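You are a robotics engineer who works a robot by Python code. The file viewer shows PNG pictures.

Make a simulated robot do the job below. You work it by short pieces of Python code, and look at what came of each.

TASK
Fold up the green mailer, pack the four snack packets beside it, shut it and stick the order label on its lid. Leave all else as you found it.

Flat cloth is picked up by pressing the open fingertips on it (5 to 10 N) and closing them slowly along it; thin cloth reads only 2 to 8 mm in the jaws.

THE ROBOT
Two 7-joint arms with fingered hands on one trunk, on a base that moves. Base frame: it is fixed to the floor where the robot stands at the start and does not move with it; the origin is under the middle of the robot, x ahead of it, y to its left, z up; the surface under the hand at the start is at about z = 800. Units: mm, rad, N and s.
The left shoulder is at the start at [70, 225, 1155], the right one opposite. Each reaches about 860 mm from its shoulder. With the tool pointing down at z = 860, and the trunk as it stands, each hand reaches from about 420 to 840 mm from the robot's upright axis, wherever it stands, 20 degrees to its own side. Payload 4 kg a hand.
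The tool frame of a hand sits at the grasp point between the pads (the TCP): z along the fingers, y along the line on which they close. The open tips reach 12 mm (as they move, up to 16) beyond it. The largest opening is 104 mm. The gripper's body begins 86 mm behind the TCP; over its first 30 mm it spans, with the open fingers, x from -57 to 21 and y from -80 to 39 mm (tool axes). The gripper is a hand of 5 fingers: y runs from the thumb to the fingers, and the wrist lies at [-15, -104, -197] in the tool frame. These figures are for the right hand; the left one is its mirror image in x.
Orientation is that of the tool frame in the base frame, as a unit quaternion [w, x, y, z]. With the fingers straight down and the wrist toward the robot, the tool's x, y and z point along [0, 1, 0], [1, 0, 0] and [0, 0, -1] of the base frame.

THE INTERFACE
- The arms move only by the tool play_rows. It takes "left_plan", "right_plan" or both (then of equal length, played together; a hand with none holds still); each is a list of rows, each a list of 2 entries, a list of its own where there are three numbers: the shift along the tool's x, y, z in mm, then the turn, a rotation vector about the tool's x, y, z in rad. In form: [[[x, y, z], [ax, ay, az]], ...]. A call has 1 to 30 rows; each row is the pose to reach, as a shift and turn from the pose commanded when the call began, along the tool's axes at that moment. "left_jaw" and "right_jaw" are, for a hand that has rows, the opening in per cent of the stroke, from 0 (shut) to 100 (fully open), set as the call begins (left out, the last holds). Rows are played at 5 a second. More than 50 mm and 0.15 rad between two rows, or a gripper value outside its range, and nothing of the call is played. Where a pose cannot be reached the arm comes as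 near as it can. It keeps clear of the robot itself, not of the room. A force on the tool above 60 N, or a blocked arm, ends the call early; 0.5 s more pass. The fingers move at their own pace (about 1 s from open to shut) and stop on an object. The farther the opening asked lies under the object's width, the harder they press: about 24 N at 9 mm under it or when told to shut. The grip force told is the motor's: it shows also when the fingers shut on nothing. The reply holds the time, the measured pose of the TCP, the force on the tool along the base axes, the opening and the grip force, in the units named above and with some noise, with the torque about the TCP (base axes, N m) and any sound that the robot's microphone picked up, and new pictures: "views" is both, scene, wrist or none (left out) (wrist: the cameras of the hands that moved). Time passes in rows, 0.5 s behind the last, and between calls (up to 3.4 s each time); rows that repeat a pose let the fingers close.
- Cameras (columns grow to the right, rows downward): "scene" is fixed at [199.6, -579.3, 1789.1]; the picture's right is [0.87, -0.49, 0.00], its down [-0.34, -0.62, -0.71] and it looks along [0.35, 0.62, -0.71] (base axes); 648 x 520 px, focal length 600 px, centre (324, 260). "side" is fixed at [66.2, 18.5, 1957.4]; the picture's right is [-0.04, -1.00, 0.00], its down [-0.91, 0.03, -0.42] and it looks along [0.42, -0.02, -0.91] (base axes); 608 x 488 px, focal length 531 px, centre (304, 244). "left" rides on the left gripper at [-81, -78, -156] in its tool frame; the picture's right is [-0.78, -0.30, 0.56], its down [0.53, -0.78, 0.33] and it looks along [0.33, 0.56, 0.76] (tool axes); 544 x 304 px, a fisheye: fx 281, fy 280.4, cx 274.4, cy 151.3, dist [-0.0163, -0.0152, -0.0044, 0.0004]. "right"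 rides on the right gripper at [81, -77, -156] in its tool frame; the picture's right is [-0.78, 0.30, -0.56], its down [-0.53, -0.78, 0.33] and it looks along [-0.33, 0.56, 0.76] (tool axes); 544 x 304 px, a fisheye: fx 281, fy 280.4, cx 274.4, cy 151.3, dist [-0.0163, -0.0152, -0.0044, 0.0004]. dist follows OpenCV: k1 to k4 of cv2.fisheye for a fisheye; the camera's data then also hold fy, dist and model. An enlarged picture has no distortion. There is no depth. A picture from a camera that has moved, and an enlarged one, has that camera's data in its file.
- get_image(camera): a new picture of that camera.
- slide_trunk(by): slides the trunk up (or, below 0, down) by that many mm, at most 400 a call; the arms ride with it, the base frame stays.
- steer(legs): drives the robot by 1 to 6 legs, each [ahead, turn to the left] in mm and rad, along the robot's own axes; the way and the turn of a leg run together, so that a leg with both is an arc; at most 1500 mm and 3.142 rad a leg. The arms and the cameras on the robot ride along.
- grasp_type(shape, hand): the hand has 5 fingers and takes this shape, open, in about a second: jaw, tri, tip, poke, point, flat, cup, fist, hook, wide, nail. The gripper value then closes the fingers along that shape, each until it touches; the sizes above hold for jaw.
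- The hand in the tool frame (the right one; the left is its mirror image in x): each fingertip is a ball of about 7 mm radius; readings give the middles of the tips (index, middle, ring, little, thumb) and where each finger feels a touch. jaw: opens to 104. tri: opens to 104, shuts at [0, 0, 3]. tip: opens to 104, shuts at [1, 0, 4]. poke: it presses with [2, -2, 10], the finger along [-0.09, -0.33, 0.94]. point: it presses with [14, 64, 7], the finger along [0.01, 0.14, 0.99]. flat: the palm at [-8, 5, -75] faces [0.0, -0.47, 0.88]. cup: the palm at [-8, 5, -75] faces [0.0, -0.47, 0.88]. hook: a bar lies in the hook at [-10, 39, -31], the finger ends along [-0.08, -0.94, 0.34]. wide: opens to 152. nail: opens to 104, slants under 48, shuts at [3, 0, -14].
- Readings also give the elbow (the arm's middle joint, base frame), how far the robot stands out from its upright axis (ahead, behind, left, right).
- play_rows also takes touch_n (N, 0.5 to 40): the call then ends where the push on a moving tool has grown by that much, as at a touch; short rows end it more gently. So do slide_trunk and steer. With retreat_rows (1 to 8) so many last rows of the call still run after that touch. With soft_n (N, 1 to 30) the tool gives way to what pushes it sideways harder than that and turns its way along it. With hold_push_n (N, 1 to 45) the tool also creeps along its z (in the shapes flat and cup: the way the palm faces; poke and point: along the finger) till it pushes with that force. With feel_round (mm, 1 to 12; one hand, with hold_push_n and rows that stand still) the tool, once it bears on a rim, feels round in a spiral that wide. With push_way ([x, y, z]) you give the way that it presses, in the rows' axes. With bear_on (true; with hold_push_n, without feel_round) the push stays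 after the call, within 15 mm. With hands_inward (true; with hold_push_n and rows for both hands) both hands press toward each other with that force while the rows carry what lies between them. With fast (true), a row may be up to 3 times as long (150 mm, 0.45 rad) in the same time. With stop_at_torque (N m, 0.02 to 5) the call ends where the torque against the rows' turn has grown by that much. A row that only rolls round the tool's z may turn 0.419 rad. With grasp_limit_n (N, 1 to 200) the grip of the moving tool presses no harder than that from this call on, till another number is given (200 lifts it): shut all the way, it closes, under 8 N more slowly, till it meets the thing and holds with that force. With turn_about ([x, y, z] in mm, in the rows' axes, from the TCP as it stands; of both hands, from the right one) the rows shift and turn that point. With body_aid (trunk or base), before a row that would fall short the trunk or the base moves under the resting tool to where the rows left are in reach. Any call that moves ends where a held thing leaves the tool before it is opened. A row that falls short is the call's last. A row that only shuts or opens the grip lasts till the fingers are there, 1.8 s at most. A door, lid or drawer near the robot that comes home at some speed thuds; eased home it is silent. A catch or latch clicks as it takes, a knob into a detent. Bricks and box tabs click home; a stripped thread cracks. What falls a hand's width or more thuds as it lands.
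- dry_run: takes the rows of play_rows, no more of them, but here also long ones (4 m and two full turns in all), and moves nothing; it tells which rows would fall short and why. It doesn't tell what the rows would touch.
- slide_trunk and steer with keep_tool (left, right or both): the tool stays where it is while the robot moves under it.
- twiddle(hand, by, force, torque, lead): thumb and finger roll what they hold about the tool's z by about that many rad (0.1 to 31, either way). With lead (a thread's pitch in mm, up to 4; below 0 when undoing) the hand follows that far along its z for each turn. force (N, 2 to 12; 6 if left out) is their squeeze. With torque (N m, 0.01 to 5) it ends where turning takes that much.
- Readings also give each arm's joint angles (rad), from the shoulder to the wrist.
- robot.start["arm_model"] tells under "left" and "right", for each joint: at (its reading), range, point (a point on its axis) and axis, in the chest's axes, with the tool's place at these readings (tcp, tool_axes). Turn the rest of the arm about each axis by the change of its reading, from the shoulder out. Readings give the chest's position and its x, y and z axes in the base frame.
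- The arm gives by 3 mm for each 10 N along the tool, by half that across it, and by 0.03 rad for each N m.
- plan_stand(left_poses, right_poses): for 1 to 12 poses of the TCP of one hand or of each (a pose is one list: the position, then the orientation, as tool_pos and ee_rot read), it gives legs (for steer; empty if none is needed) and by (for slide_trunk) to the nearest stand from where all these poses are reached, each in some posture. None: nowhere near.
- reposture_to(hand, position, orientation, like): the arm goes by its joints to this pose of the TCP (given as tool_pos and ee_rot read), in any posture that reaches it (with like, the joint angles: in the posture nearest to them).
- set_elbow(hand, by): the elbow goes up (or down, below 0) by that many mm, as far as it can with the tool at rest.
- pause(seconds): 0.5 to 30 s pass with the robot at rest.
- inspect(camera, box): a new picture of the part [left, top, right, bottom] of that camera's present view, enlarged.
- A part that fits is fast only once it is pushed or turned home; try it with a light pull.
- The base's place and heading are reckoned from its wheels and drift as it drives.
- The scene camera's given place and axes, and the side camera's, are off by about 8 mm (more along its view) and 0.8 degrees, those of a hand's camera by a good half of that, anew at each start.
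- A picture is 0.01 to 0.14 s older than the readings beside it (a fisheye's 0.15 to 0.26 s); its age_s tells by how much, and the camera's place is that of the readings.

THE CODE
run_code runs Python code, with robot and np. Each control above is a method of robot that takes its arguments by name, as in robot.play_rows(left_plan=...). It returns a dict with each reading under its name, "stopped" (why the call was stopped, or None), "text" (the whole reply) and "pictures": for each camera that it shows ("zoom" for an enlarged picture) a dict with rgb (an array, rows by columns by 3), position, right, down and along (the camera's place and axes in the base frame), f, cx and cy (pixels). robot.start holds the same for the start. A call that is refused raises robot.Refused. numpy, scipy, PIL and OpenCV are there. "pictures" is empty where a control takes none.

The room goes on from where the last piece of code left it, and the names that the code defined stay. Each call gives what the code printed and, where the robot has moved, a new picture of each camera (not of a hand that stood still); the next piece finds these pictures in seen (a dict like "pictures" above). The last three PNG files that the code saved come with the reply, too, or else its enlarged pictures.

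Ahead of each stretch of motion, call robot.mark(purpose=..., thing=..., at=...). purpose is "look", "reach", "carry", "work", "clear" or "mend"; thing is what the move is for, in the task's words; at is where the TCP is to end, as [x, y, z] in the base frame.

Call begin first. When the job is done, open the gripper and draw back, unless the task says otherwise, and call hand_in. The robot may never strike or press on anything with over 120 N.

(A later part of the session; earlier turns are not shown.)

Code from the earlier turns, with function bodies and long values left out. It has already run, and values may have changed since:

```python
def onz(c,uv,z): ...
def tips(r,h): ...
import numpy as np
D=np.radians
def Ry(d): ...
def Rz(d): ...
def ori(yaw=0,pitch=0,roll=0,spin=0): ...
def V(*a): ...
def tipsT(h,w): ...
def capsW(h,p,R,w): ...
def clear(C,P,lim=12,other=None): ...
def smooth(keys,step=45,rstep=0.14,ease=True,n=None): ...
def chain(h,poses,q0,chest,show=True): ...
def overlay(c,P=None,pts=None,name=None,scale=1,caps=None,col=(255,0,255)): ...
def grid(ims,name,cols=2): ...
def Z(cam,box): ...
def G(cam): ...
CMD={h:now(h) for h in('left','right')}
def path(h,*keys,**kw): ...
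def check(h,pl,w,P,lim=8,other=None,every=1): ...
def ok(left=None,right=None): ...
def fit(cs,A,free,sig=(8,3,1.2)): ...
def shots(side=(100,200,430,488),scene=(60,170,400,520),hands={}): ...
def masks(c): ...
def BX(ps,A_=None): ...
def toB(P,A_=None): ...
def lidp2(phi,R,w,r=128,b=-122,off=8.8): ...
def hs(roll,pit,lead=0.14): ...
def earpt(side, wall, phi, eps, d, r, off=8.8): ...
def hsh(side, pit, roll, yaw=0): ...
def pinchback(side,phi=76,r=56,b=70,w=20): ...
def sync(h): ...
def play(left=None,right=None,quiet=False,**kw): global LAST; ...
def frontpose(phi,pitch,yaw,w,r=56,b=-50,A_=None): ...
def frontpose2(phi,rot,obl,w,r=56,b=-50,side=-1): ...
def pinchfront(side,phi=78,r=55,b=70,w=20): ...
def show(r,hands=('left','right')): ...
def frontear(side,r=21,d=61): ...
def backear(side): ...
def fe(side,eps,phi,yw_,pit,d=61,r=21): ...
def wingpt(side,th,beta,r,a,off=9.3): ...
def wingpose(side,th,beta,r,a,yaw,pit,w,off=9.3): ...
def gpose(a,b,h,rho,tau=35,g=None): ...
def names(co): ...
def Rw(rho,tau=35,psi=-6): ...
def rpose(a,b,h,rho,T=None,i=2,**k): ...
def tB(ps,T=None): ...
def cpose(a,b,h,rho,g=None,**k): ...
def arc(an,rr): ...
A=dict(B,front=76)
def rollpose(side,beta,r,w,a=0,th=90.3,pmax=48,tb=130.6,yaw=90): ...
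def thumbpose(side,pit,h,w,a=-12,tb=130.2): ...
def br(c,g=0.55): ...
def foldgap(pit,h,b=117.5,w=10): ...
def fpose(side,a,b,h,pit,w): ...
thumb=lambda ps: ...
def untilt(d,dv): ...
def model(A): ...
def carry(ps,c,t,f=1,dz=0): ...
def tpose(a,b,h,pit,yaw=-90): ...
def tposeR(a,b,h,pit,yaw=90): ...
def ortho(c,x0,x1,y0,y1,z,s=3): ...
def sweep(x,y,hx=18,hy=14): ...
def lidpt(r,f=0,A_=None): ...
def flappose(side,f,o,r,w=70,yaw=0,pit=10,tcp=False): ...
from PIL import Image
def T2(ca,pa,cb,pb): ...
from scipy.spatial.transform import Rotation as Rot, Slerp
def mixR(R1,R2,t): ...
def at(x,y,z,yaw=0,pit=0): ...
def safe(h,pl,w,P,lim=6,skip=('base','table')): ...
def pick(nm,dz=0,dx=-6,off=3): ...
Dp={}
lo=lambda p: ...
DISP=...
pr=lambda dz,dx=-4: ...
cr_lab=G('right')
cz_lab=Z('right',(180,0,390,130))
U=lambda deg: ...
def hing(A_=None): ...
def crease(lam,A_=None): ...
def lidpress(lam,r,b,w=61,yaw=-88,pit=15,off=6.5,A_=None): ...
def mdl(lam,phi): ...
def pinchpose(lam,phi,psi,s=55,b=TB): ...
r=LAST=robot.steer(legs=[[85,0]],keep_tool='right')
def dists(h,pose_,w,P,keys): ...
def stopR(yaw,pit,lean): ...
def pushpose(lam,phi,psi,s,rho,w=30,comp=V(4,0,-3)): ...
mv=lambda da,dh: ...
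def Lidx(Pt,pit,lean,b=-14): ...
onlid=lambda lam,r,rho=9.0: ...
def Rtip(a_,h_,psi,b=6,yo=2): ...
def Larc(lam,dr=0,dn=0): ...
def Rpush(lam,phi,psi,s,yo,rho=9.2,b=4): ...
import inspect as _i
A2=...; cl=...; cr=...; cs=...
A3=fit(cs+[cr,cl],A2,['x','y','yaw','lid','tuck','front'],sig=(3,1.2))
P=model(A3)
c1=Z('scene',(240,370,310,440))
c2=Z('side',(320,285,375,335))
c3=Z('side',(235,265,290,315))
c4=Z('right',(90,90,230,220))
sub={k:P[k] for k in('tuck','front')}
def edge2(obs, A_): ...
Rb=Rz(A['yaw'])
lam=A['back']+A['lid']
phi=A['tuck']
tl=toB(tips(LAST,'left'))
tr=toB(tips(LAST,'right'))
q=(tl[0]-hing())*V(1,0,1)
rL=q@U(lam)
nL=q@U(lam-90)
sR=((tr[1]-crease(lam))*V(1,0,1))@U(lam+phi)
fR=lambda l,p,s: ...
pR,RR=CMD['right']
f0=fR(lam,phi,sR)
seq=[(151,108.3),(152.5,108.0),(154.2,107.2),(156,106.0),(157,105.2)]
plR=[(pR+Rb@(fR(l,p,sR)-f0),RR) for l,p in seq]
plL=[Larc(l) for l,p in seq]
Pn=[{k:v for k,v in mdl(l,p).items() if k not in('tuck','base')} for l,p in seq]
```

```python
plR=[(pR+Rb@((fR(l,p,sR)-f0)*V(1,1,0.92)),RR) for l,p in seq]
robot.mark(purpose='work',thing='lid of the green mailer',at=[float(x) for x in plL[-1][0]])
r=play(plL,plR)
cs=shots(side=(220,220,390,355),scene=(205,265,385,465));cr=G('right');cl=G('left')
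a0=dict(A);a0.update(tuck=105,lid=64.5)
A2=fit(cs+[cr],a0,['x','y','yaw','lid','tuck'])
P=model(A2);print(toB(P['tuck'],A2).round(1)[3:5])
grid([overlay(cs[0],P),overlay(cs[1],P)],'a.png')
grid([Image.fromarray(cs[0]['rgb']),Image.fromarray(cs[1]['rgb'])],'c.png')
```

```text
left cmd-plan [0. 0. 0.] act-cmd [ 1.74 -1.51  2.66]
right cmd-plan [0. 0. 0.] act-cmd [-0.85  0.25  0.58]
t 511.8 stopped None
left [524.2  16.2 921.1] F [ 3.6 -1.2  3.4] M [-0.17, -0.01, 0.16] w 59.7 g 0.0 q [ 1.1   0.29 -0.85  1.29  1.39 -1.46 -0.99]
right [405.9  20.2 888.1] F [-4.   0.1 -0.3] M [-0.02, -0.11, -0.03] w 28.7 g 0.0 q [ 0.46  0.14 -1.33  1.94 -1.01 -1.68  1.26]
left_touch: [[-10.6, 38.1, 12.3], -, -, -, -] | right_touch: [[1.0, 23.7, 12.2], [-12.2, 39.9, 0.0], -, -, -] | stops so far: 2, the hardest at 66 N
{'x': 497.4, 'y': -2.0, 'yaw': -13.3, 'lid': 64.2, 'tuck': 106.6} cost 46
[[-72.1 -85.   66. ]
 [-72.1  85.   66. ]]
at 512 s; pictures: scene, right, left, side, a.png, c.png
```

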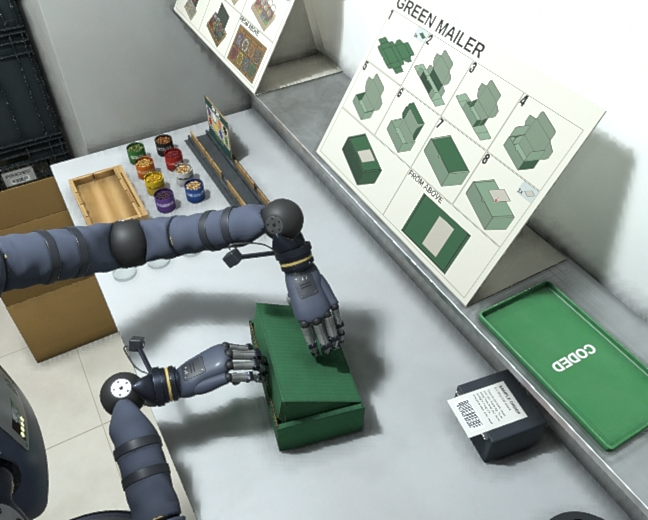

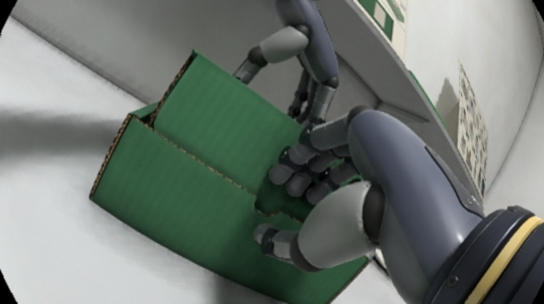

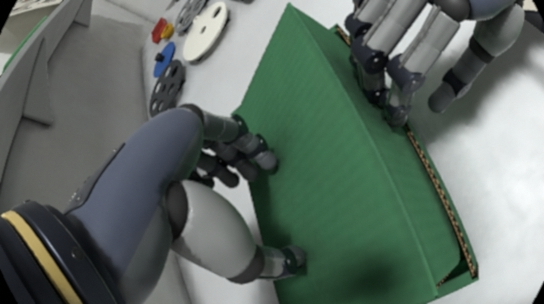

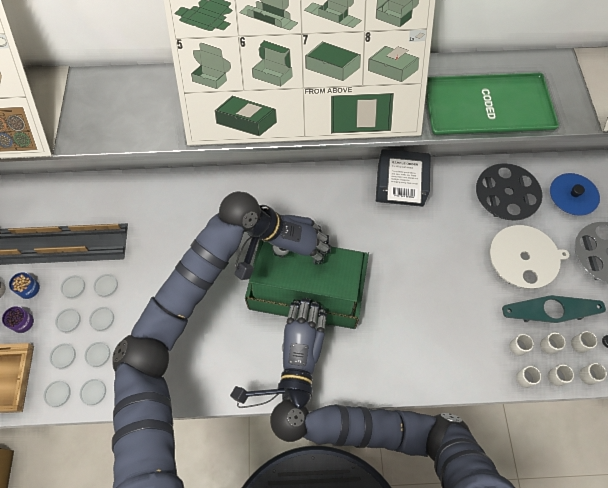

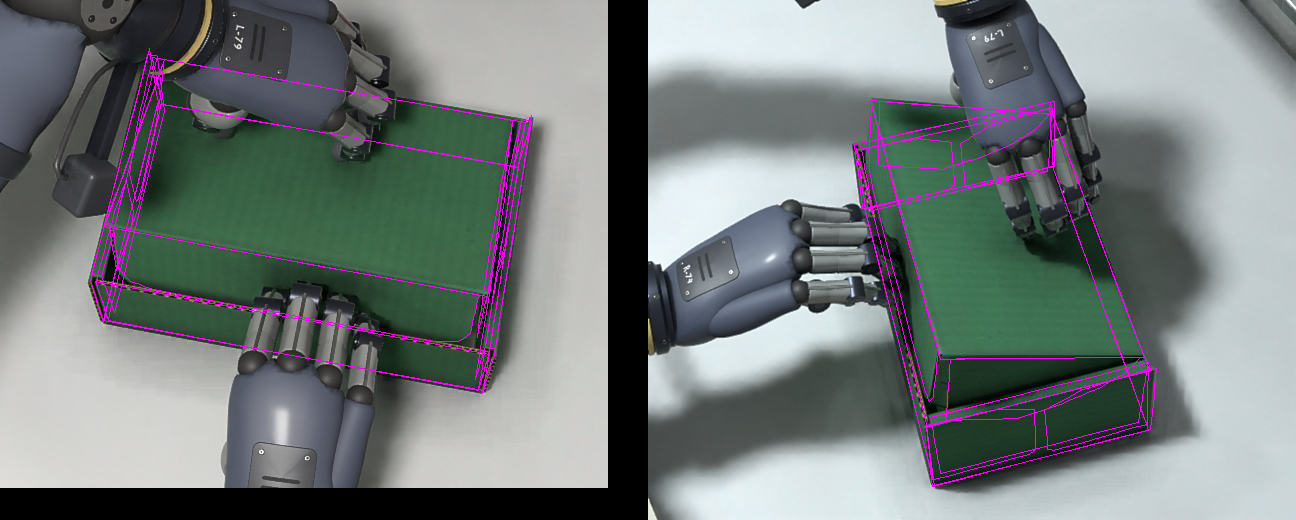

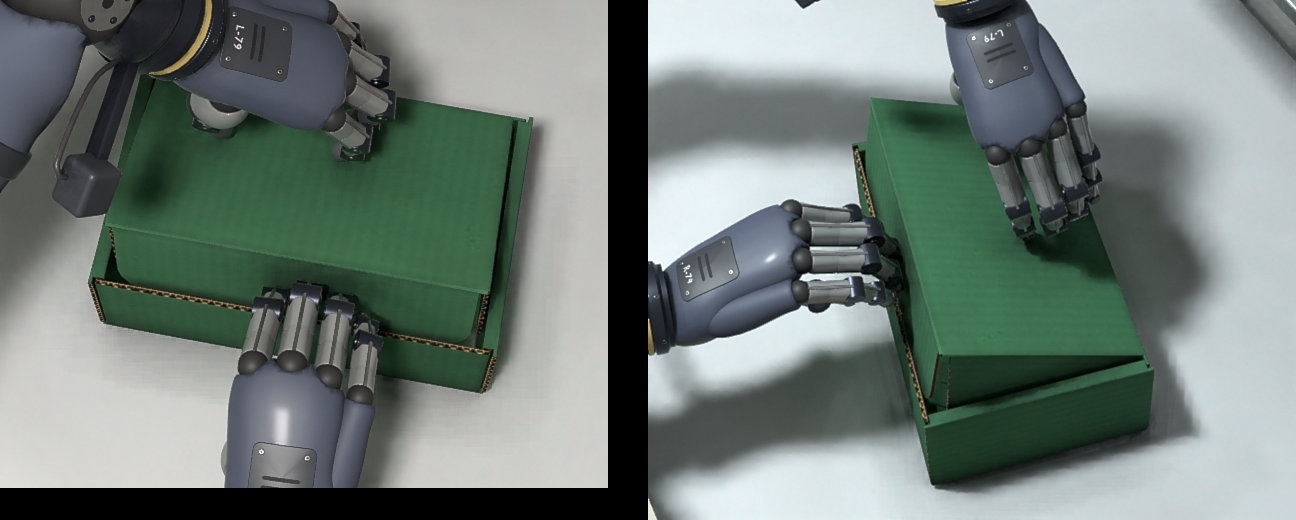

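```python
A.update(A2);Rb=Rz(A['yaw'])
pR,RR=CMD['right']
ls=[158.5,161,164,167,170,173,176,179,181]
plL=[Larc(l) for l in ls]
offs=[(-1.5,0,-2),(-5,0,-2),(-10,-1,0),(-15,-3,3),(-19,-5,6),(-22,-7,9),(-25,-9,12),(-27,-11,15),(-28,-12,17)]
plR=[(pR+Rb@V(*o),RR) for o in offs]
Pn=[{k:v for k,v in mdl(l,90+ (180-l)*0.65).items() if k not in('base',)} for l in ls]
check('right',plR,30,Pn,lim=5)
check('left',plL,60,[{k:v for k,v in p.items() if k!='lid'} for p in Pn],lim=6)
if ok(plL,plR):
    robot.mark(purpose='work',thing='lid of the green mailer',at=[float(x) for x in plL[-1][0]])
    r=play(plL,plR,touch_n=9)
    cs=shots(side=(220,220,390,355),scene=(205,265,385,465));cr=G('right');cl=G('left')
    a0=dict(A);a0.update(tuck=91,lid=86)
    A2=fit(cs+[cr],a0,['x','y','yaw','lid'])
    P=model(A2);print(toB(P['tuck'],A2).round(1)[[0,3]])
    print(toB(tips(LAST,'left'),A2).round(1))
    grid([overlay(cs[0],P),overlay(cs[1],P)],'a.png')
    grid([Image.fromarray(cs[0]['rgb']),Image.fromarray(cs[1]['rgb'])],'c.png')
```

```text
0 [405.  20. 886.] ['tuck:m3 -2']
1 [402.  21. 886.] ['tuck:m3 1']
2 [397.  21. 888.] ['tuck:m3 5']
9 rows: in reach
left cmd-plan [0. 0. 0.] act-cmd [1.16 0.67 1.51]
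right cmd-plan [0. 0. 0.] act-cmd [-0.05  2.4  -1.62]
t 514.3 stopped None
left [514.2  20.6 895. ] F [ 1.5 -0.1  3.4] M [-0.12, -0.03, 0.05] w 60.5 g 0.0 q [ 1.04  0.31 -0.86  1.34  1.38 -1.43 -1.  ]
right [376.7  17.1 902.9] F [ 0.  -0.3  0.7] M [-0.01, 0.03, -0.01] w 28.9 g 0.1 q [ 0.43  0.14 -1.37  2.05 -1.05 -1.75  1.2 ]
left_touch: [[-9.7, 40.1, 11.8], -, -, -, -] | stops so far: 2, the hardest at 66 N
{'x': 496.4, 'y': -1.9, 'yaw': -13.4, 'lid': 89.2} cost 73
[[ -75.9 -105.    74. ]
 [ -72.5  -85.     2.1]]
[[  9.9 -12.5  87.1]
 [ 26.9 -10.2  89.9]
 [ 41.9  -9.2  96.4]
 [ 56.3 -10.6 111. ]
 [ 11.   63.2  91. ]]
at 514 s; pictures: scene, right, left, side, a.png, c.png
```

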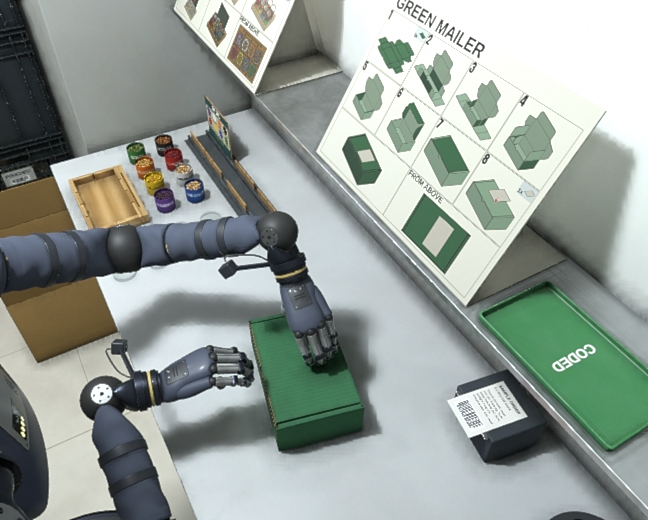

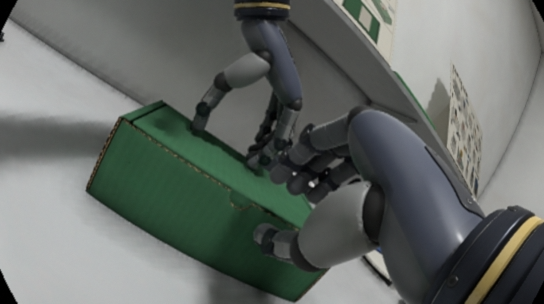

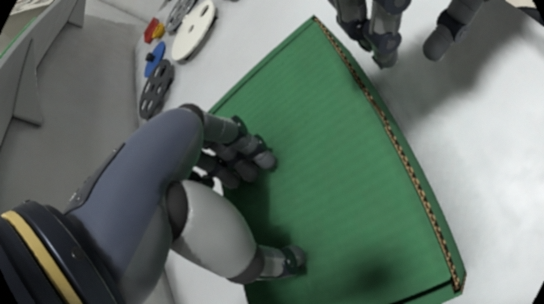

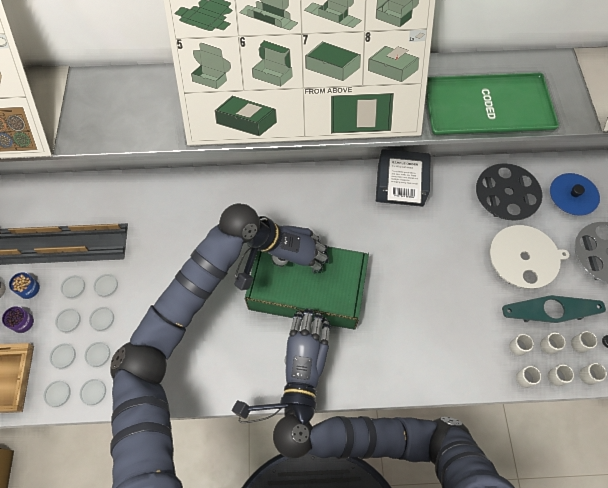

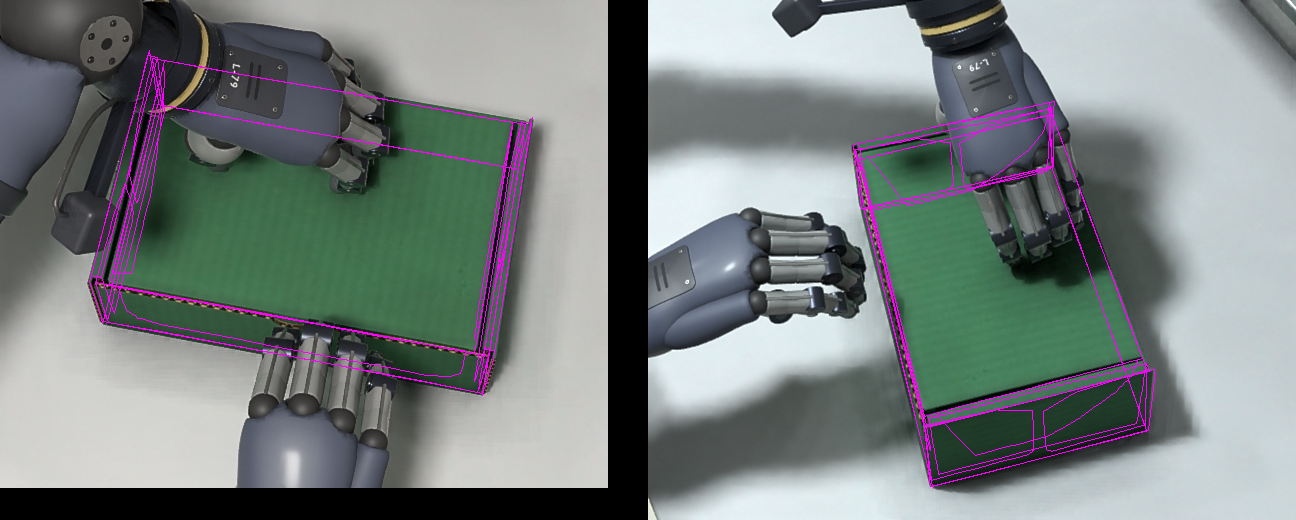

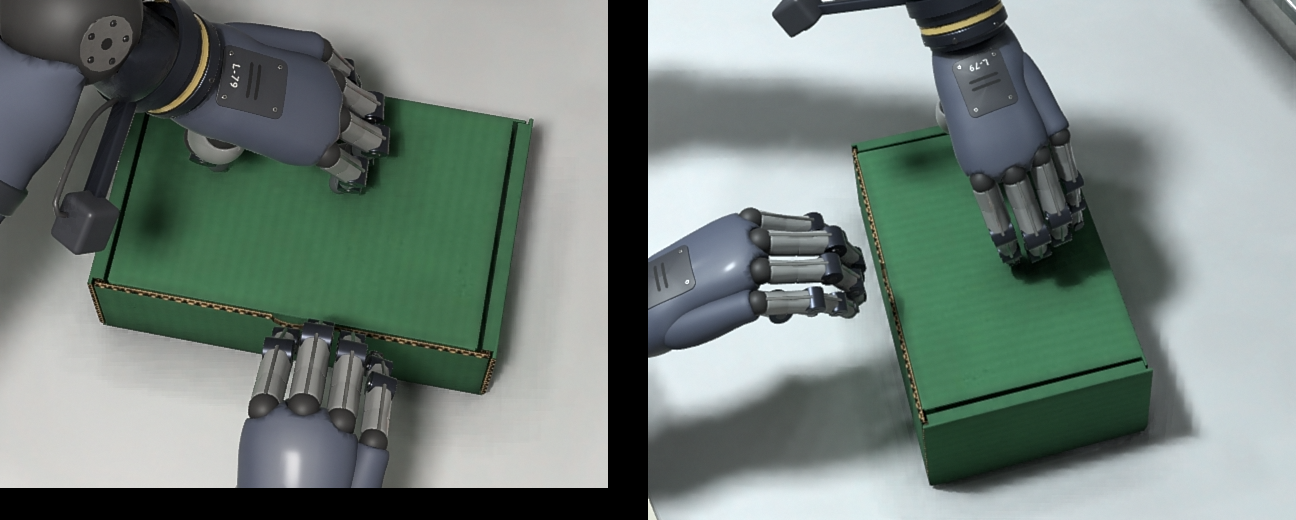

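```python
A.update(A2);Rb=Rz(A['yaw'])
pL,RL=CMD['left']
plL=[(pL+V(0,0,z),RL) for z in (3,8,15)]
robot.mark(purpose='clear',thing='lid of the green mailer',at=[float(x) for x in plL[-1][0]])
r=play(plL,None)
cs=shots(side=(220,220,390,355),scene=(205,265,385,465));cr=G('right');cl=G('left')
A2=fit(cs+[cr],A,['x','y','yaw','lid'],sig=(3,1.2))
P=model(A2)
grid([Image.fromarray(cs[0]['rgb']),Image.fromarray(cs[1]['rgb'])],'c.png')
c1=Z('scene',(260,370,370,460));c2=Z('right',(70,80,330,290))
grid([Image.fromarray(c1['rgb']),Image.fromarray(c2['rgb'])],'a.png')
```

```text
left cmd-plan [0. 0. 0.] act-cmd [0.66 0.77 0.41]
t 515.5 stopped None
left [513.7  20.7 908.9] F [-0.1  0.2 -0.3] M [0.03, -0.01, 0.02] w 60.3 g 0.1 q [ 1.06  0.31 -0.85  1.35  1.38 -1.46 -0.98]
right [377.   16.9 903. ] F [ 0.2 -0.3 -0.1] M [0.0, 0.01, 0.03] w 28.9 g 0.0 q [ 0.43  0.14 -1.37  2.05 -1.05 -1.75  1.2 ]
stops so far: 2, the hardest at 66 N
{'x': 496.3, 'y': -1.9, 'yaw': -13.3, 'lid': 88.8} cost 73
at 515 s; pictures: scene, left, side, c.png, a.png
```

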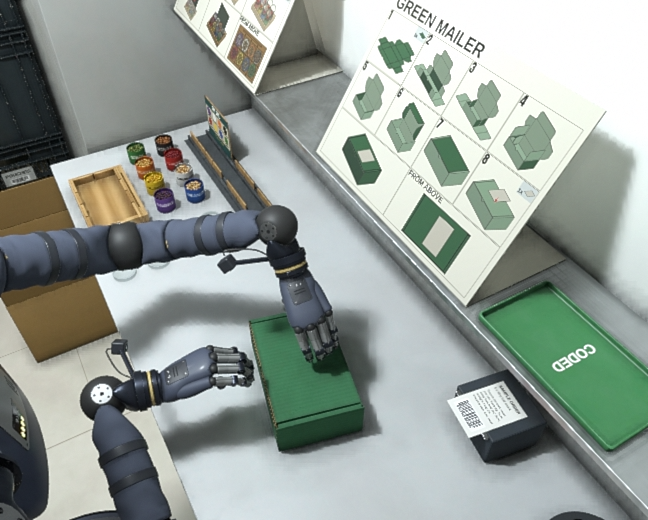

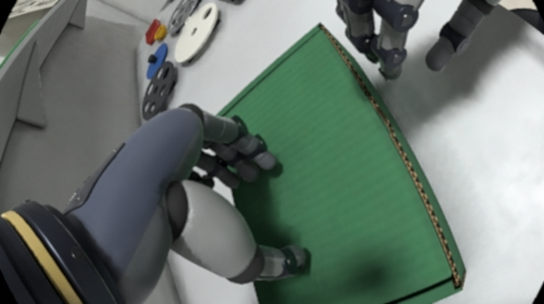

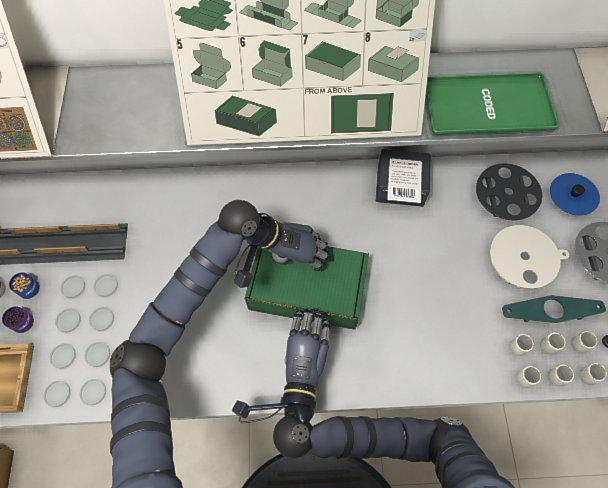

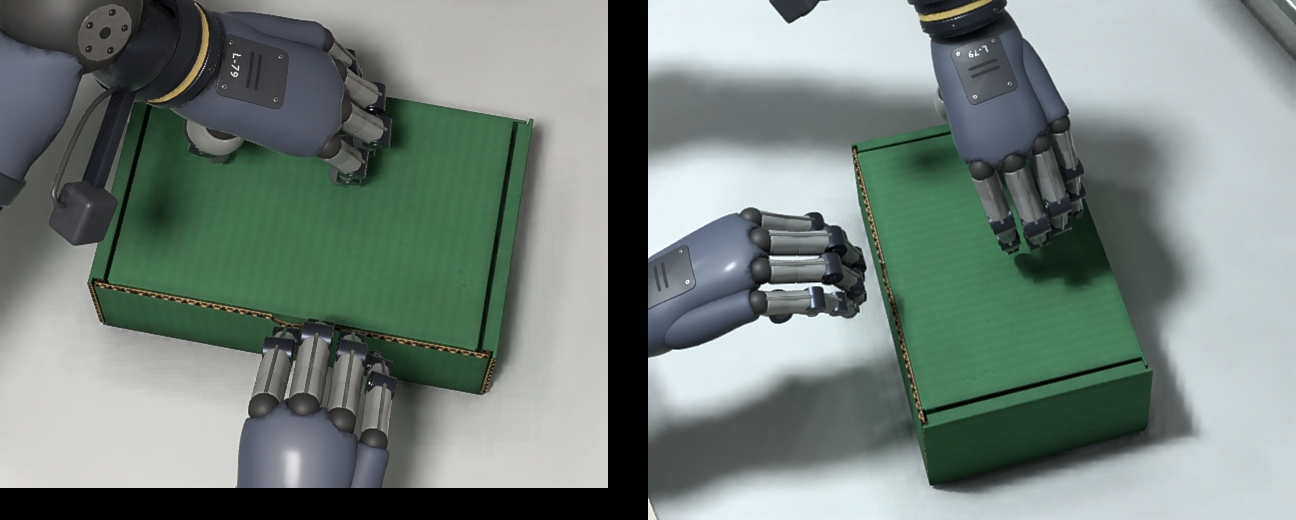

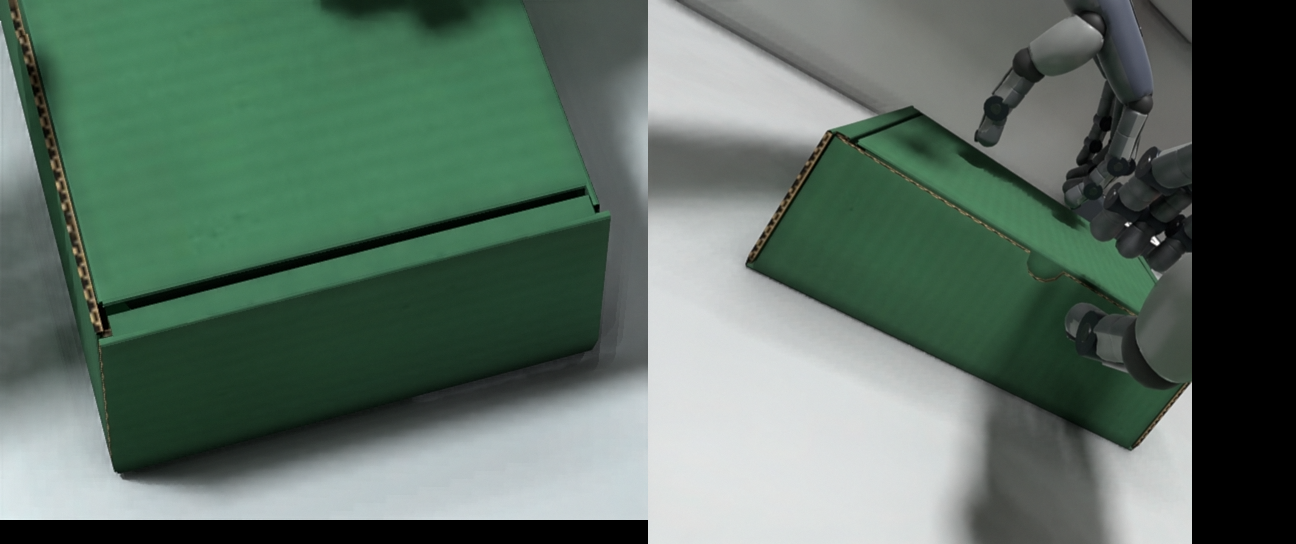

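```python
A.update(A2)
b1=Z('side',(300,20,440,140));b2=Z('scene',(390,160,550,290))
l1=Z('side',(365,135,445,215));l2=Z('scene',(435,360,560,470))
grid([Image.fromarray(b1['rgb']),Image.fromarray(b2['rgb'])],'a.png')
grid([Image.fromarray(l1['rgb']),Image.fromarray(l2['rgb'])],'b.png')
grid([Image.fromarray(cr_lab['rgb']),Image.fromarray(cz_lab['rgb'])],'c.png')
print(Dp);print({k:np.round(v).tolist() for k,v in DISP.items()})
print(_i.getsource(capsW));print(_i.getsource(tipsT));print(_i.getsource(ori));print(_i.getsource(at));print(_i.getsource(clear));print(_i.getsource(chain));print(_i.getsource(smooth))
```

```text
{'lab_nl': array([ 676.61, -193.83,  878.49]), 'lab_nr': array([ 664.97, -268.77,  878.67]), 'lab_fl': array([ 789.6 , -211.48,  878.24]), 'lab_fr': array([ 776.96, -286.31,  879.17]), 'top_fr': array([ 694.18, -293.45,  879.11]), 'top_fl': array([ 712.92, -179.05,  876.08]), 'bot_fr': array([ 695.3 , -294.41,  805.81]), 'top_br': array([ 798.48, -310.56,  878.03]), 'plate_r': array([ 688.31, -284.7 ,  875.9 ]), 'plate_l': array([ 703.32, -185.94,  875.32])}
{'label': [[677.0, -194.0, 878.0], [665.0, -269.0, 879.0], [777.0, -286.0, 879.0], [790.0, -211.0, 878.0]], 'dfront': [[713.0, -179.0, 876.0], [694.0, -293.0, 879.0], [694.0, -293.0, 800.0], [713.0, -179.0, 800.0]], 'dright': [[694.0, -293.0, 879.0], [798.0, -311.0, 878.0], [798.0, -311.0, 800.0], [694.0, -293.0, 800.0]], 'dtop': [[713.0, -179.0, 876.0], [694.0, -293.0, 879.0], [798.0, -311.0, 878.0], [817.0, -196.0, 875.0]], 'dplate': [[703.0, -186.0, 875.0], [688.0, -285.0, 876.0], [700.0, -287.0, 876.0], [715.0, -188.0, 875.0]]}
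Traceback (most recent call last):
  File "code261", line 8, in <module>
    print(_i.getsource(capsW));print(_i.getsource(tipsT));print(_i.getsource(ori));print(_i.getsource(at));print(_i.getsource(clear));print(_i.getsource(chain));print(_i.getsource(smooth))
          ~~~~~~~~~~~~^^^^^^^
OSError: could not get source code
at 515 s; pictures: a.png, b.png, c.png
```

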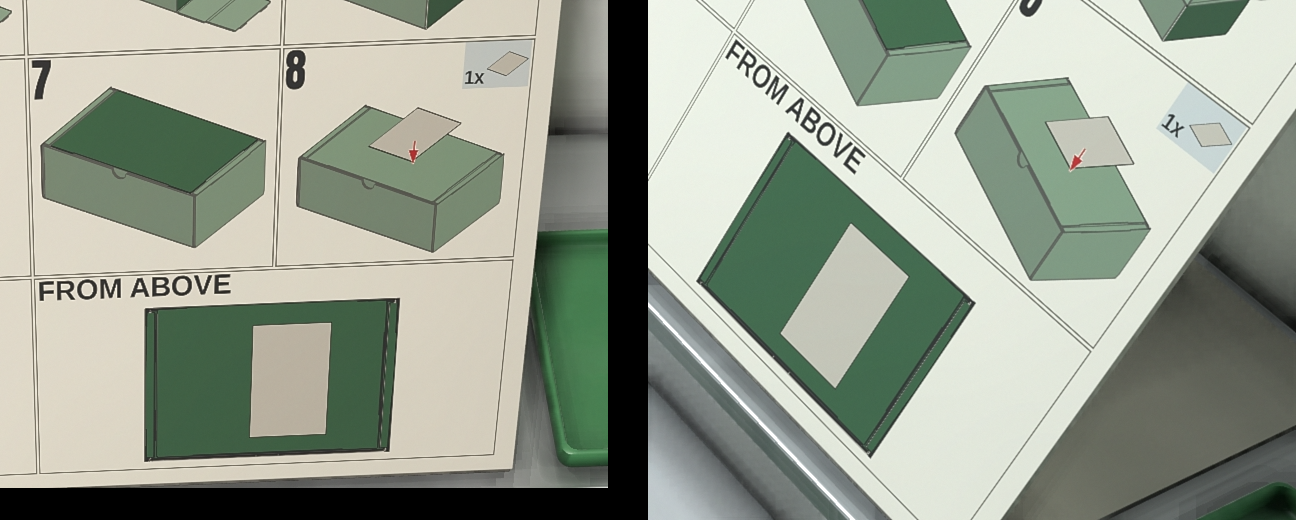

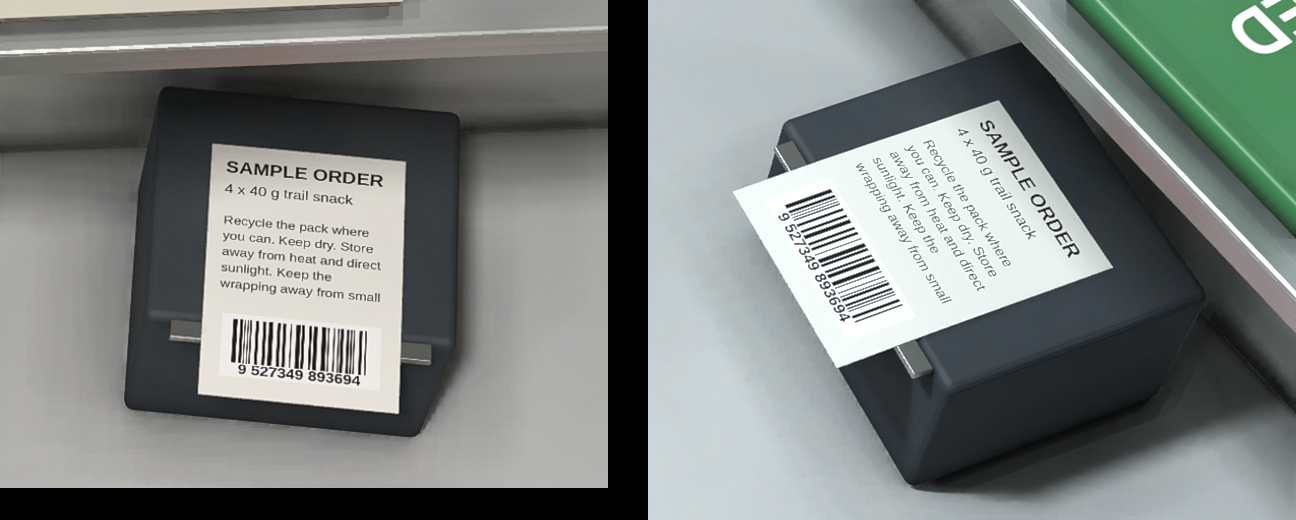

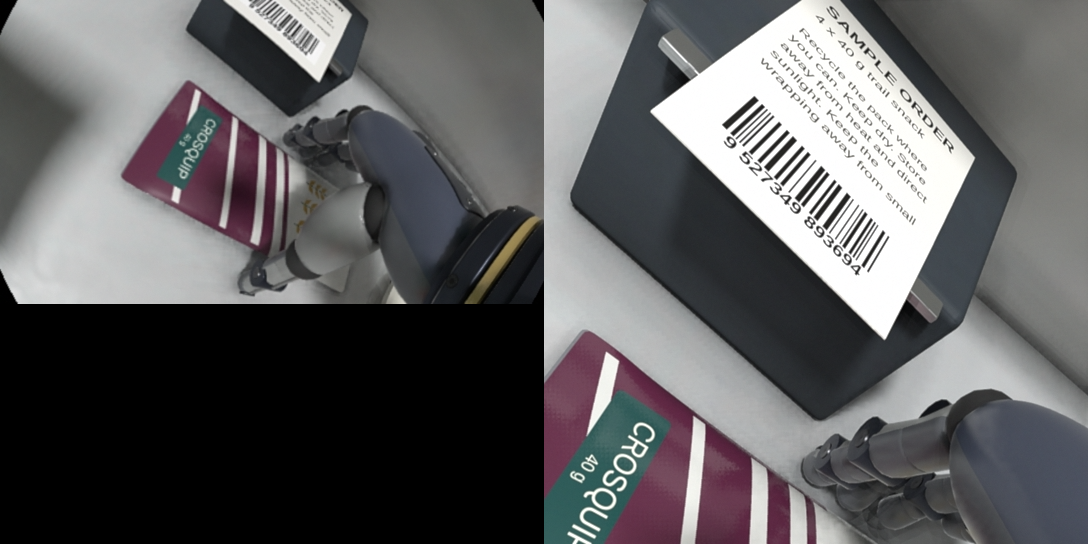

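```python
for w in (0,20,30):
    cp=capsW('right',V(0,0,0),np.eye(3),w)
    print('w',w)
    if isinstance(cp,dict): it=cp.items()
    else: it=[(c[0],c[1:]) for c in cp]
    for k,v in it: print('  ',k,[np.round(x,1).tolist() for x in v])
am=robot.start['arm_model']['right'];print(am)
```

```text
w 0
   i1 [[7.0, 34.0, -75.0], [6.0, 23.0, -33.0], 9.0]
   i2 [[6.0, 23.0, -33.0], [6.0, 14.0, -11.0], 8.5]
   i3 [[6.0, 14.0, -11.0], [6.0, 7.0, 4.0], 7.3]
   m1 [[-11.0, 35.0, -77.0], [-11.0, 34.0, -32.0], 9.0]
   m2 [[-11.0, 34.0, -32.0], [-11.0, 18.0, -10.0], 8.5]
   m3 [[-11.0, 18.0, -10.0], [-11.0, 7.0, 4.0], 7.3]
   r1 [[-28.0, 31.0, -79.0], [-28.0, 30.0, -35.0], 9.0]
   r2 [[-28.0, 30.0, -35.0], [-28.0, 17.0, -13.0], 8.5]
   r3 [[-28.0, 17.0, -13.0], [-27.0, 8.0, 0.0], 7.3]
   l1 [[-44.0, 22.0, -83.0], [-43.0, 20.0, -46.0], 9.0]
   l2 [[-43.0, 20.0, -46.0], [-42.0, 14.0, -27.0], 8.5]
   l3 [[-42.0, 14.0, -27.0], [-42.0, 10.0, -12.0], 7.3]
   t1 [[6.0, -28.0, -84.0], [3.0, -30.0, -58.0], 17.0]
   t2 [[3.0, -33.0, -50.0], [0.0, -19.0, -18.0], 10.0]
   t3 [[0.0, -19.0, -18.0], [0.0, -7.5, 3.0], 7.8]
   palm [[8.0, 24.0, -84.0], [-1.2, -35.0, -118.0], 16.0]
   palm [[-15.0, 24.0, -84.0], [-15.0, -35.0, -118.0], 16.0]
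   palm [[-40.0, 24.0, -84.0], [-30.0, -35.0, -118.0], 16.0]
   cuff [[-15.0, -80.3, -165.3], [-15.0, -68.3, -149.4], 43.0]
   wrist [[-15.0, -104.4, -197.3], [-15.0, -98.4, -189.3], 47.0]
   cam [[86.0, -86.0, -168.0], [83.0, -80.0, -160.0], 22.0]
   stalk [[20.0, -80.0, -165.0], [80.0, -84.0, -166.0], 10.0]
w 20
   i1 [[7.0, 34.0, -75.0], [6.0, 27.6, -33.4], 9.0]
   i2 [[6.0, 27.6, -33.4], [6.0, 21.7, -11.2], 8.5]
   i3 [[6.0, 21.7, -11.2], [6.0, 17.0, 3.8], 7.3]
   m1 [[-11.0, 35.0, -77.0], [-11.0, 39.4, -33.5], 9.0]
   m2 [[-11.0, 39.4, -33.5], [-11.0, 26.5, -10.6], 8.5]
   m3 [[-11.0, 26.5, -10.6], [-11.0, 17.0, 4.0], 7.3]
   r1 [[-28.0, 31.0, -79.0], [-28.0, 35.0, -36.3], 9.0]
   r2 [[-28.0, 35.0, -36.3], [-28.0, 25.3, -13.6], 8.5]
   r3 [[-28.0, 25.3, -13.6], [-27.2, 18.0, 0.0], 7.3]
   l1 [[-44.0, 22.0, -83.0], [-43.2, 24.2, -47.3], 9.0]
   l2 [[-43.2, 24.2, -47.3], [-42.2, 21.1, -28.2], 8.5]
   l3 [[-42.2, 21.1, -28.2], [-42.2, 19.0, -13.3], 7.3]
   t1 [[6.0, -28.0, -84.0], [3.2, -32.1, -58.8], 17.0]
   t2 [[3.2, -35.1, -50.8], [0.0, -25.5, -18.4], 10.0]
   t3 [[0.0, -25.5, -18.4], [0.0, -17.4, 2.8], 7.8]
   palm [[8.0, 24.0, -84.0], [-1.2, -35.0, -118.0], 16.0]
   palm [[-15.0, 24.0, -84.0], [-15.0, -35.0, -118.0], 16.0]
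   palm [[-40.0, 24.0, -84.0], [-30.0, -35.0, -118.0], 16.0]
   cuff [[-15.0, -80.3, -165.3], [-15.0, -68.3, -149.4], 43.0]
   wrist [[-15.0, -104.4, -197.3], [-15.0, -98.4, -189.3], 47.0]
   cam [[86.0, -86.0, -168.0], [83.0, -80.0, -160.0], 22.0]
   stalk [[20.0, -80.0, -165.0], [80.0, -84.0, -166.0], 10.0]
w 30
   i1 [[7.0, 34.0, -75.0], [6.0, 29.9, -33.6], 9.0]
   i2 [[6.0, 29.9, -33.6], [6.0, 25.5, -11.3], 8.5]
   i3 [[6.0, 25.5, -11.3], [6.0, 22.0, 3.7], 7.3]
   m1 [[-11.0, 35.0, -77.0], [-11.0, 42.1, -34.3], 9.0]
   m2 [[-11.0, 42.1, -34.3], [-11.0, 30.7, -10.9], 8.5]
   m3 [[-11.0, 30.7, -10.9], [-11.0, 22.0, 4.0], 7.3]
   r1 [[-28.0, 31.0, -79.0], [-28.0, 37.5, -37.0], 9.0]
   r2 [[-28.0, 37.5, -37.0], [-28.0, 29.4, -13.9], 8.5]
   r3 [[-28.0, 29.4, -13.9], [-27.3, 23.0, 0.0], 7.3]
   l1 [[-44.0, 22.0, -83.0], [-43.3, 26.3, -48.0], 9.0]
   l2 [[-43.3, 26.3, -48.0], [-42.3, 24.7, -28.7], 8.5]
   l3 [[-42.3, 24.7, -28.7], [-42.3, 23.6, -14.0], 7.3]
   t1 [[6.0, -28.0, -84.0], [3.3, -33.2, -59.2], 17.0]
   t2 [[3.3, -36.2, -51.2], [0.0, -28.8, -18.6], 10.0]
   t3 [[0.0, -28.8, -18.6], [0.0, -22.4, 2.7], 7.8]
   palm [[8.0, 24.0, -84.0], [-1.2, -35.0, -118.0], 16.0]
   palm [[-15.0, 24.0, -84.0], [-15.0, -35.0, -118.0], 16.0]
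   palm [[-40.0, 24.0, -84.0], [-30.0, -35.0, -118.0], 16.0]
   cuff [[-15.0, -80.3, -165.3], [-15.0, -68.3, -149.4], 43.0]
   wrist [[-15.0, -104.4, -197.3], [-15.0, -98.4, -189.3], 47.0]
   cam [[86.0, -86.0, -168.0], [83.0, -80.0, -160.0], 22.0]
   stalk [[20.0, -80.0, -165.0], [80.0, -84.0, -166.0], 10.0]
{'at': [-0.17436, 2.09981, 0.31398, 2.08026, 1.6352, -0.90635, 0.7847], 'range': [[-1.15192, 2.96706], [-0.40143, 2.56563], [-2.56563, 2.56563], [0.03491, 2.51327], [-2.86234, 2.86234], [-2.00713, 2.00713], [-3.00197, 3.00197]], 'point': [[69.8, -154.9, 0.1], [69.8, -224.9, 0.1], [78.5, -310.3, 49.3], [118.3, -506.6, 166.1], [210.3, -464.9, 160.1], [382.2, -347.5, 127.0], [415.3, -347.5, 83.1]], 'axis': [[0.0, -1.0, 0.0001], [-0.9849, 0.0, 0.1734], [0.0875, -0.8632, 0.4971], [-0.1618, 0.4801, 0.8622], [0.8154, 0.5571, -0.1572], [0.565, -0.7071, 0.4251], [0.6017, 0.0006, -0.7987]], 'slides': [False, False, False, False, False, False, False], 'tcp': [486.6, -332.4, -70.3], 'tool_axes': [[-0.0009, 1.0, 0.0001], [1.0, 0.0009, -0.0001], [-0.0001, 0.0001, -1.0]]}
at 515 s; pictures: none, as the robot has not moved
```

```python
E0=(Dp['lab_nl']+Dp['lab_nr'])/2;F0=(Dp['lab_fl']+Dp['lab_fr'])/2
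yl=np.degrees(np.arctan2(*(F0-E0)[[1,0]]));print(E0,F0,yl,np.linalg.norm(F0-E0))
def Rpin(yaw,p,sp): return ori(yaw,p)@Rot.from_rotvec(V(0,D(sp),0)).as_matrix()
cpt=V(0,0,3.3)
def pinL(d,dz,p,sp,db=0):
    R=Rpin(yl,p,sp);return (E0+Rz(yl)@V(d,db,dz)-R@cpt,R)
def pinB(a_,h_,p,sp,b=-19):
    R=Rpin(0,p,sp);return BX((V(a_,b,h_)-R@cpt,R))
A['tuck']=90
PB=model(A);PALL={**{k:v for k,v in PB.items() if k in('lid','front','back','outL','outR','stripR','stripL')},**DISP}
qR=np.array(LAST['right_joint angles']);ch=V(*LAST['chest position'])
for p,sp in [(52,0),(55,12),(60,20),(60,25),(65,25)]:
    print('---',p,sp,'z axis',Rpin(yl,p,sp)[:,2].round(2))
    chain('right',[('pre',pinL(-35,2,p,sp)),('pinch',pinL(14,2,p,sp)),('peel',pinL(40,80,p,sp)),('over',pinB(-30,190,p,sp)),('place',pinB(-43,98,p,sp))],qR,ch)
    for n,ps,w in [('pre',pinL(-35,2,p,sp),28),('pinch open',pinL(14,2,p,sp),28),('pinch',pinL(14,2,p,sp),0),('place',pinB(-43,98,p,sp),0)]:
        print(n,clear(capsW('right',*ps,w),{k:v for k,v in PALL.items() if k!='label'},22))
```

```text
[ 670.79 -231.3   878.58] [ 783.28 -248.9   878.7 ] -8.888505729899046 113.8568648674367
--- 52 0 z axis [ 0.78 -0.12 -0.62]
pre        err    0 0.00 margin j2 0.90 q [ 0.48  0.5  -0.68  1.6  -0.75 -0.78  1.39] elb [ 154. -374.  901.] wr [ 414. -206.  922.]
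pinch      err    0 0.00 margin j2 0.79 q [ 0.55  0.39 -0.59  1.39 -0.78 -0.63  1.34] elb [ 180. -341.  902.] wr [ 463. -214.  922.]
peel       err    0 0.00 margin j2 0.82 q [ 0.71  0.42 -0.61  1.43 -0.52 -0.7   1.14] elb [ 215. -351.  935.] wr [ 488. -218. 1000.]
over       err    0 0.00 margin j2 0.36 q [ 0.34 -0.04 -0.92  2.04 -1.09 -1.4   0.86] elb [ 123. -197.  850.] wr [ 243.   23. 1033.]
place      err    0 0.00 margin j2 0.43 q [ 0.19  0.03 -0.96  1.91 -1.24 -1.29  1.13] elb [  75. -221.  834.] wr [230.  26. 941.]
pre ['lid:cam 17', 'outR:cam 14', 'stripR:cam 14']
pinch open ['back:cam 20', 'lid:cam 16', 'outR:cam 15', 'stripR:cam 14', 'dfront:m3 12', 'dtop:m3 12', 'dplate:m3 13']
pinch ['back:cam 20', 'lid:cam 16', 'outR:cam 15', 'stripR:cam 14', 'dfront:m3 8', 'dtop:m3 8', 'dplate:m3 4']
place ['front:t2 9', 'lid:t3 8']
--- 55 12 z axis [ 0.82  0.08 -0.56]
pre        err    0 0.00 margin j2 0.87 q [ 0.37  0.47 -0.49  1.57 -0.83 -0.43  1.5 ] elb [ 127. -370.  885.] wr [ 412. -248.  906.]
pinch      err    0 0.00 margin j2 0.73 q [ 0.46  0.32 -0.35  1.36 -0.8  -0.26  1.33] elb [ 159. -327.  882.] wr [ 460. -255.  906.]
peel       err    0 0.00 margin j2 0.85 q [ 0.64  0.44 -0.5   1.41 -0.45 -0.41  1.17] elb [ 198. -361.  925.] wr [ 486. -259.  984.]
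over       err    0 0.00 margin j4 0.38 q [ 0.31  0.1  -0.9   2.13 -0.98 -1.23  1.02] elb [ 114. -246.  846.] wr [ 238.  -18. 1017.]
place      err    0 0.00 margin j4 0.53 q [ 0.16  0.17 -0.95  1.98 -1.19 -1.11  1.31] elb [  67. -266.  834.] wr [225. -15. 925.]
pre []
pinch open ['dfront:m3 11', 'dtop:m3 11', 'dplate:m3 12']
pinch ['dfront:m3 6', 'dright:l3 18', 'dtop:m3 6', 'dplate:m3 2']
place ['front:t2 7', 'lid:t3 8']
--- 60 20 z axis [ 0.86  0.21 -0.47]
pre        err    0 0.00 margin j2 0.68 q [ 0.27  0.27 -0.17  1.49 -1.2  -0.02  1.68] elb [ 108. -314.  855.] wr [ 415. -275.  882.]
pinch      err    0 0.00 margin j2 0.61 q [ 0.42  0.21 -0.12  1.27 -0.77  0.08  1.19] elb [ 153. -294.  870.] wr [ 463. -283.  882.]
peel       err    0 0.00 margin j2 0.80 q [ 0.59  0.4  -0.37  1.33 -0.51 -0.13  1.2 ] elb [ 189. -349.  911.] wr [ 489. -287.  960.]
over       err    0 0.00 margin j4 0.36 q [ 0.27  0.21 -0.89  2.15 -1.   -1.04  1.19] elb [ 103. -283.  846.] wr [238. -45. 993.]
place      err    0 0.00 margin j4 0.54 q [ 0.14  0.26 -0.94  1.97 -1.28 -0.95  1.52] elb [  61. -298.  839.] wr [226. -42. 901.]
pre []
pinch open ['dfront:r3 10', 'dright:l3 19', 'dtop:r3 10', 'dplate:r3 13']
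pinch ['dfront:r3 3', 'dright:l3 13', 'dtop:r3 3', 'dplate:r3 1']
place ['front:t2 4', 'lid:t2 6']
--- 60 25 z axis [ 0.84  0.3  -0.45]
pre        err    0 0.00 margin j7 0.47 q [ 0.47  0.65 -0.71  1.45 -1.55 -0.37  2.53] elb [ 138. -416.  921.] wr [ 419. -292.  878.]
pinch      err    0 0.00 margin j7 0.23 q [ 0.74  0.66 -1.04  1.23 -1.55 -0.48  2.77] elb [ 193. -417.  964.] wr [ 468. -299.  878.]
peel       err    0 0.00 margin j2 0.84 q [ 0.61  0.44 -0.4   1.29 -0.63 -0.03  1.42] elb [ 190. -361.  919.] wr [ 493. -303.  956.]
over       err    0 0.00 margin j4 0.35 q [ 0.26  0.26 -0.86  2.17 -0.95 -0.95  1.25] elb [  99. -299.  848.] wr [241. -62. 989.]
place      err    0 0.00 margin j4 0.53 q [ 0.13  0.3  -0.91  1.99 -1.28 -0.85  1.6 ] elb [  55. -310.  841.] wr [229. -59. 897.]
pre []
pinch open ['dfront:r3 9', 'dright:l3 16', 'dtop:r3 9', 'dplate:r3 12']
pinch ['dfront:r3 1', 'dright:l3 11', 'dtop:r3 1', 'dplate:r3 -1']
place ['front:t2 4', 'lid:t2 5']
--- 65 25 z axis [ 0.88  0.29 -0.38]
pre        err    0 0.00 margin j7 0.30 q [ 0.64  0.74 -1.06  1.4  -1.55 -0.64  2.7 ] elb [ 164. -437.  958.] wr [ 420. -292.  860.]
pinch      err    0 0.00 margin j7 0.12 q [ 0.84  0.67 -1.26  1.16 -1.57 -0.67  2.89] elb [ 208. -418.  980.] wr [ 469. -299.  860.]
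peel       err    0 0.00 margin j7 0.29 q [ 0.81  0.66 -0.95  1.25 -1.55 -0.41  2.72] elb [ 208. -416.  978.] wr [ 494. -303.  938.]
over       err    0 0.00 margin j4 0.38 q [ 0.27  0.3  -0.9   2.13 -1.09 -0.92  1.37] elb [ 100. -311.  852.] wr [242. -62. 971.]
place      err    0 0.00 margin j4 0.58 q [ 0.16  0.33 -0.97  1.94 -1.42 -0.89  1.73] elb [  65. -320.  845.] wr [230. -59. 879.]
pre ['table:wrist 13']
pinch open ['dfront:r3 11', 'dright:l3 17', 'dtop:r3 11', 'dplate:r3 13', 'table:wrist 13']
pinch ['dfront:r3 2', 'dright:l3 11', 'dtop:r3 2', 'dplate:r3 0', 'table:wrist 13']
place ['front:t2 1', 'lid:t2 3']
at 515 s; pictures: none, as the robot has not moved
```

```python
PP,SP=55,8
pre=pinL(-30,2,PP,SP)
pR,RR=CMD['right'];pL,RL=CMD['left']
k1=(V(392,-45,935),mixR(RR,pre[1],0.25));k2=(V(490,-175,935),mixR(RR,pre[1],0.65));k3=(V(590,-217,893),pre[1])
plR=path('right',k1,k2,k3,pre,step=40)
Lw=(V(530,135,975),Ry(-4)@RL)
plL=path('left',(pL+V(2,25,35),RL),Lw,step=25)
print(len(plR),len(plL))
check('right',plR,28,PALL,lim=14)
check('left',plL,45,PALL,lim=12)
print(clear(capsW('right',*pinL(13,3,PP,SP),0),{k:v for k,v in PALL.items() if k!='label'},22))
ok(plL,plR)
for p,R in plR: print(p.round())
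```

```text
12 6
['lid:cam 22', 'outR:cam 15', 'stripR:cam 15', 'dfront:m3 8', 'dtop:m3 8', 'dplate:m3 4']
12 rows: in reach
[380.  -5. 918.]
[386. -27. 931.]
[395. -52. 935.]
[411. -84. 935.]
[ 436. -121.  935.]
[ 467. -156.  935.]
[ 499. -181.  934.]
[ 533. -198.  920.]
[ 565. -210.  903.]
[ 593. -218.  892.]
[ 617. -223.  886.]
[ 638. -227.  882.]
at 515 s; pictures: scene, side
```

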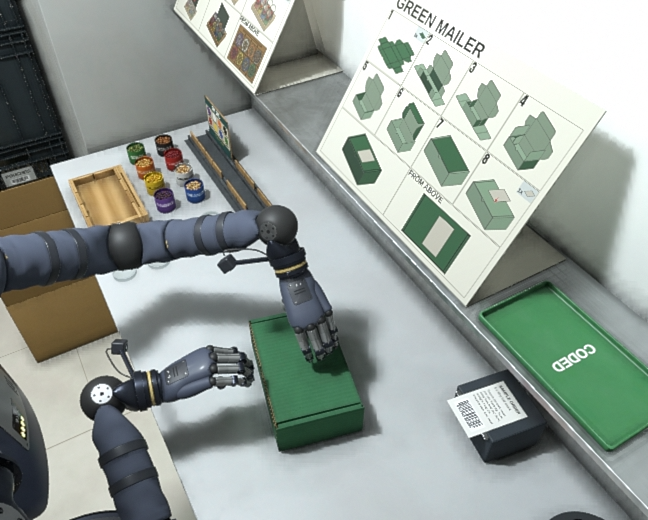

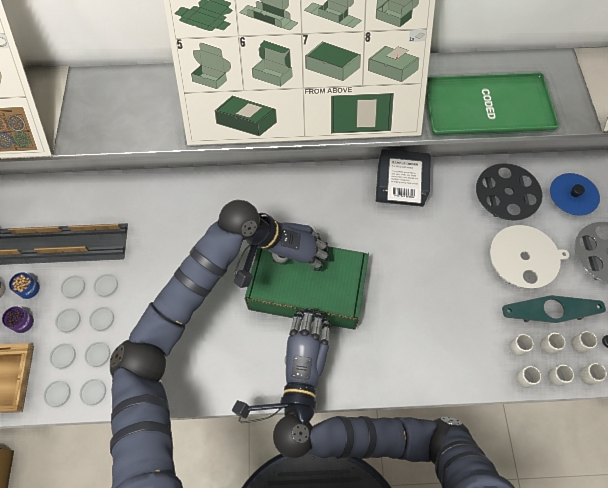

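```python
if safe('right',plR,28,PALL,lim=10):
    robot.mark(purpose='reach',thing='order label',at=[float(x) for x in plR[-1][0]])
    r=play(plL,plR,left_jaw=36)
    cr=G('right');c1=Z('side',(350,135,450,235));c2=Z('scene',(400,360,550,480));c3=Z('right',(170,40,390,260))
    sub={k:DISP[k] for k in('label','dplate')};tp=tips(LAST,'right')
    grid([overlay(c1,sub,tp),overlay(c2,sub,tp)],'a.png');overlay(c3,sub,tp,name='b.png')
    print(((tp-E0)@Rz(yl)).round(1))
```

```text
left cmd-plan [0. 0. 0.] act-cmd [-0.7  1.5  0. ]
right cmd-plan [0. 0. 0.] act-cmd [-2.63 -0.59 -0.96]
t 518.3 stopped None
left [529.3 136.5 975. ] F [ 0.4 -0.8 -0.2] M [0.02, 0.02, 0.0] w 39.1 g 0.1 q [ 1.13  0.53 -0.75  1.4   1.52 -1.58 -1.1 ]
right [ 635.8 -227.3  881.5] F [-0.5  0.2  0.5] M [0.01, -0.01, 0.01] w 28.9 g 0.0 q [ 0.62  0.67 -0.95  1.58 -0.83 -0.75  1.79]
stops so far: 2, the hardest at 66 N
[[-20.3   4.7  18.7]
 [-17.9 -11.7  17.7]
 [-19.4 -29.   18.9]
 [-25.1 -45.8  27.9]
 [-46.   -1.3 -17.2]]
at 518 s; pictures: scene, right, left, side, a.png, b.png
```

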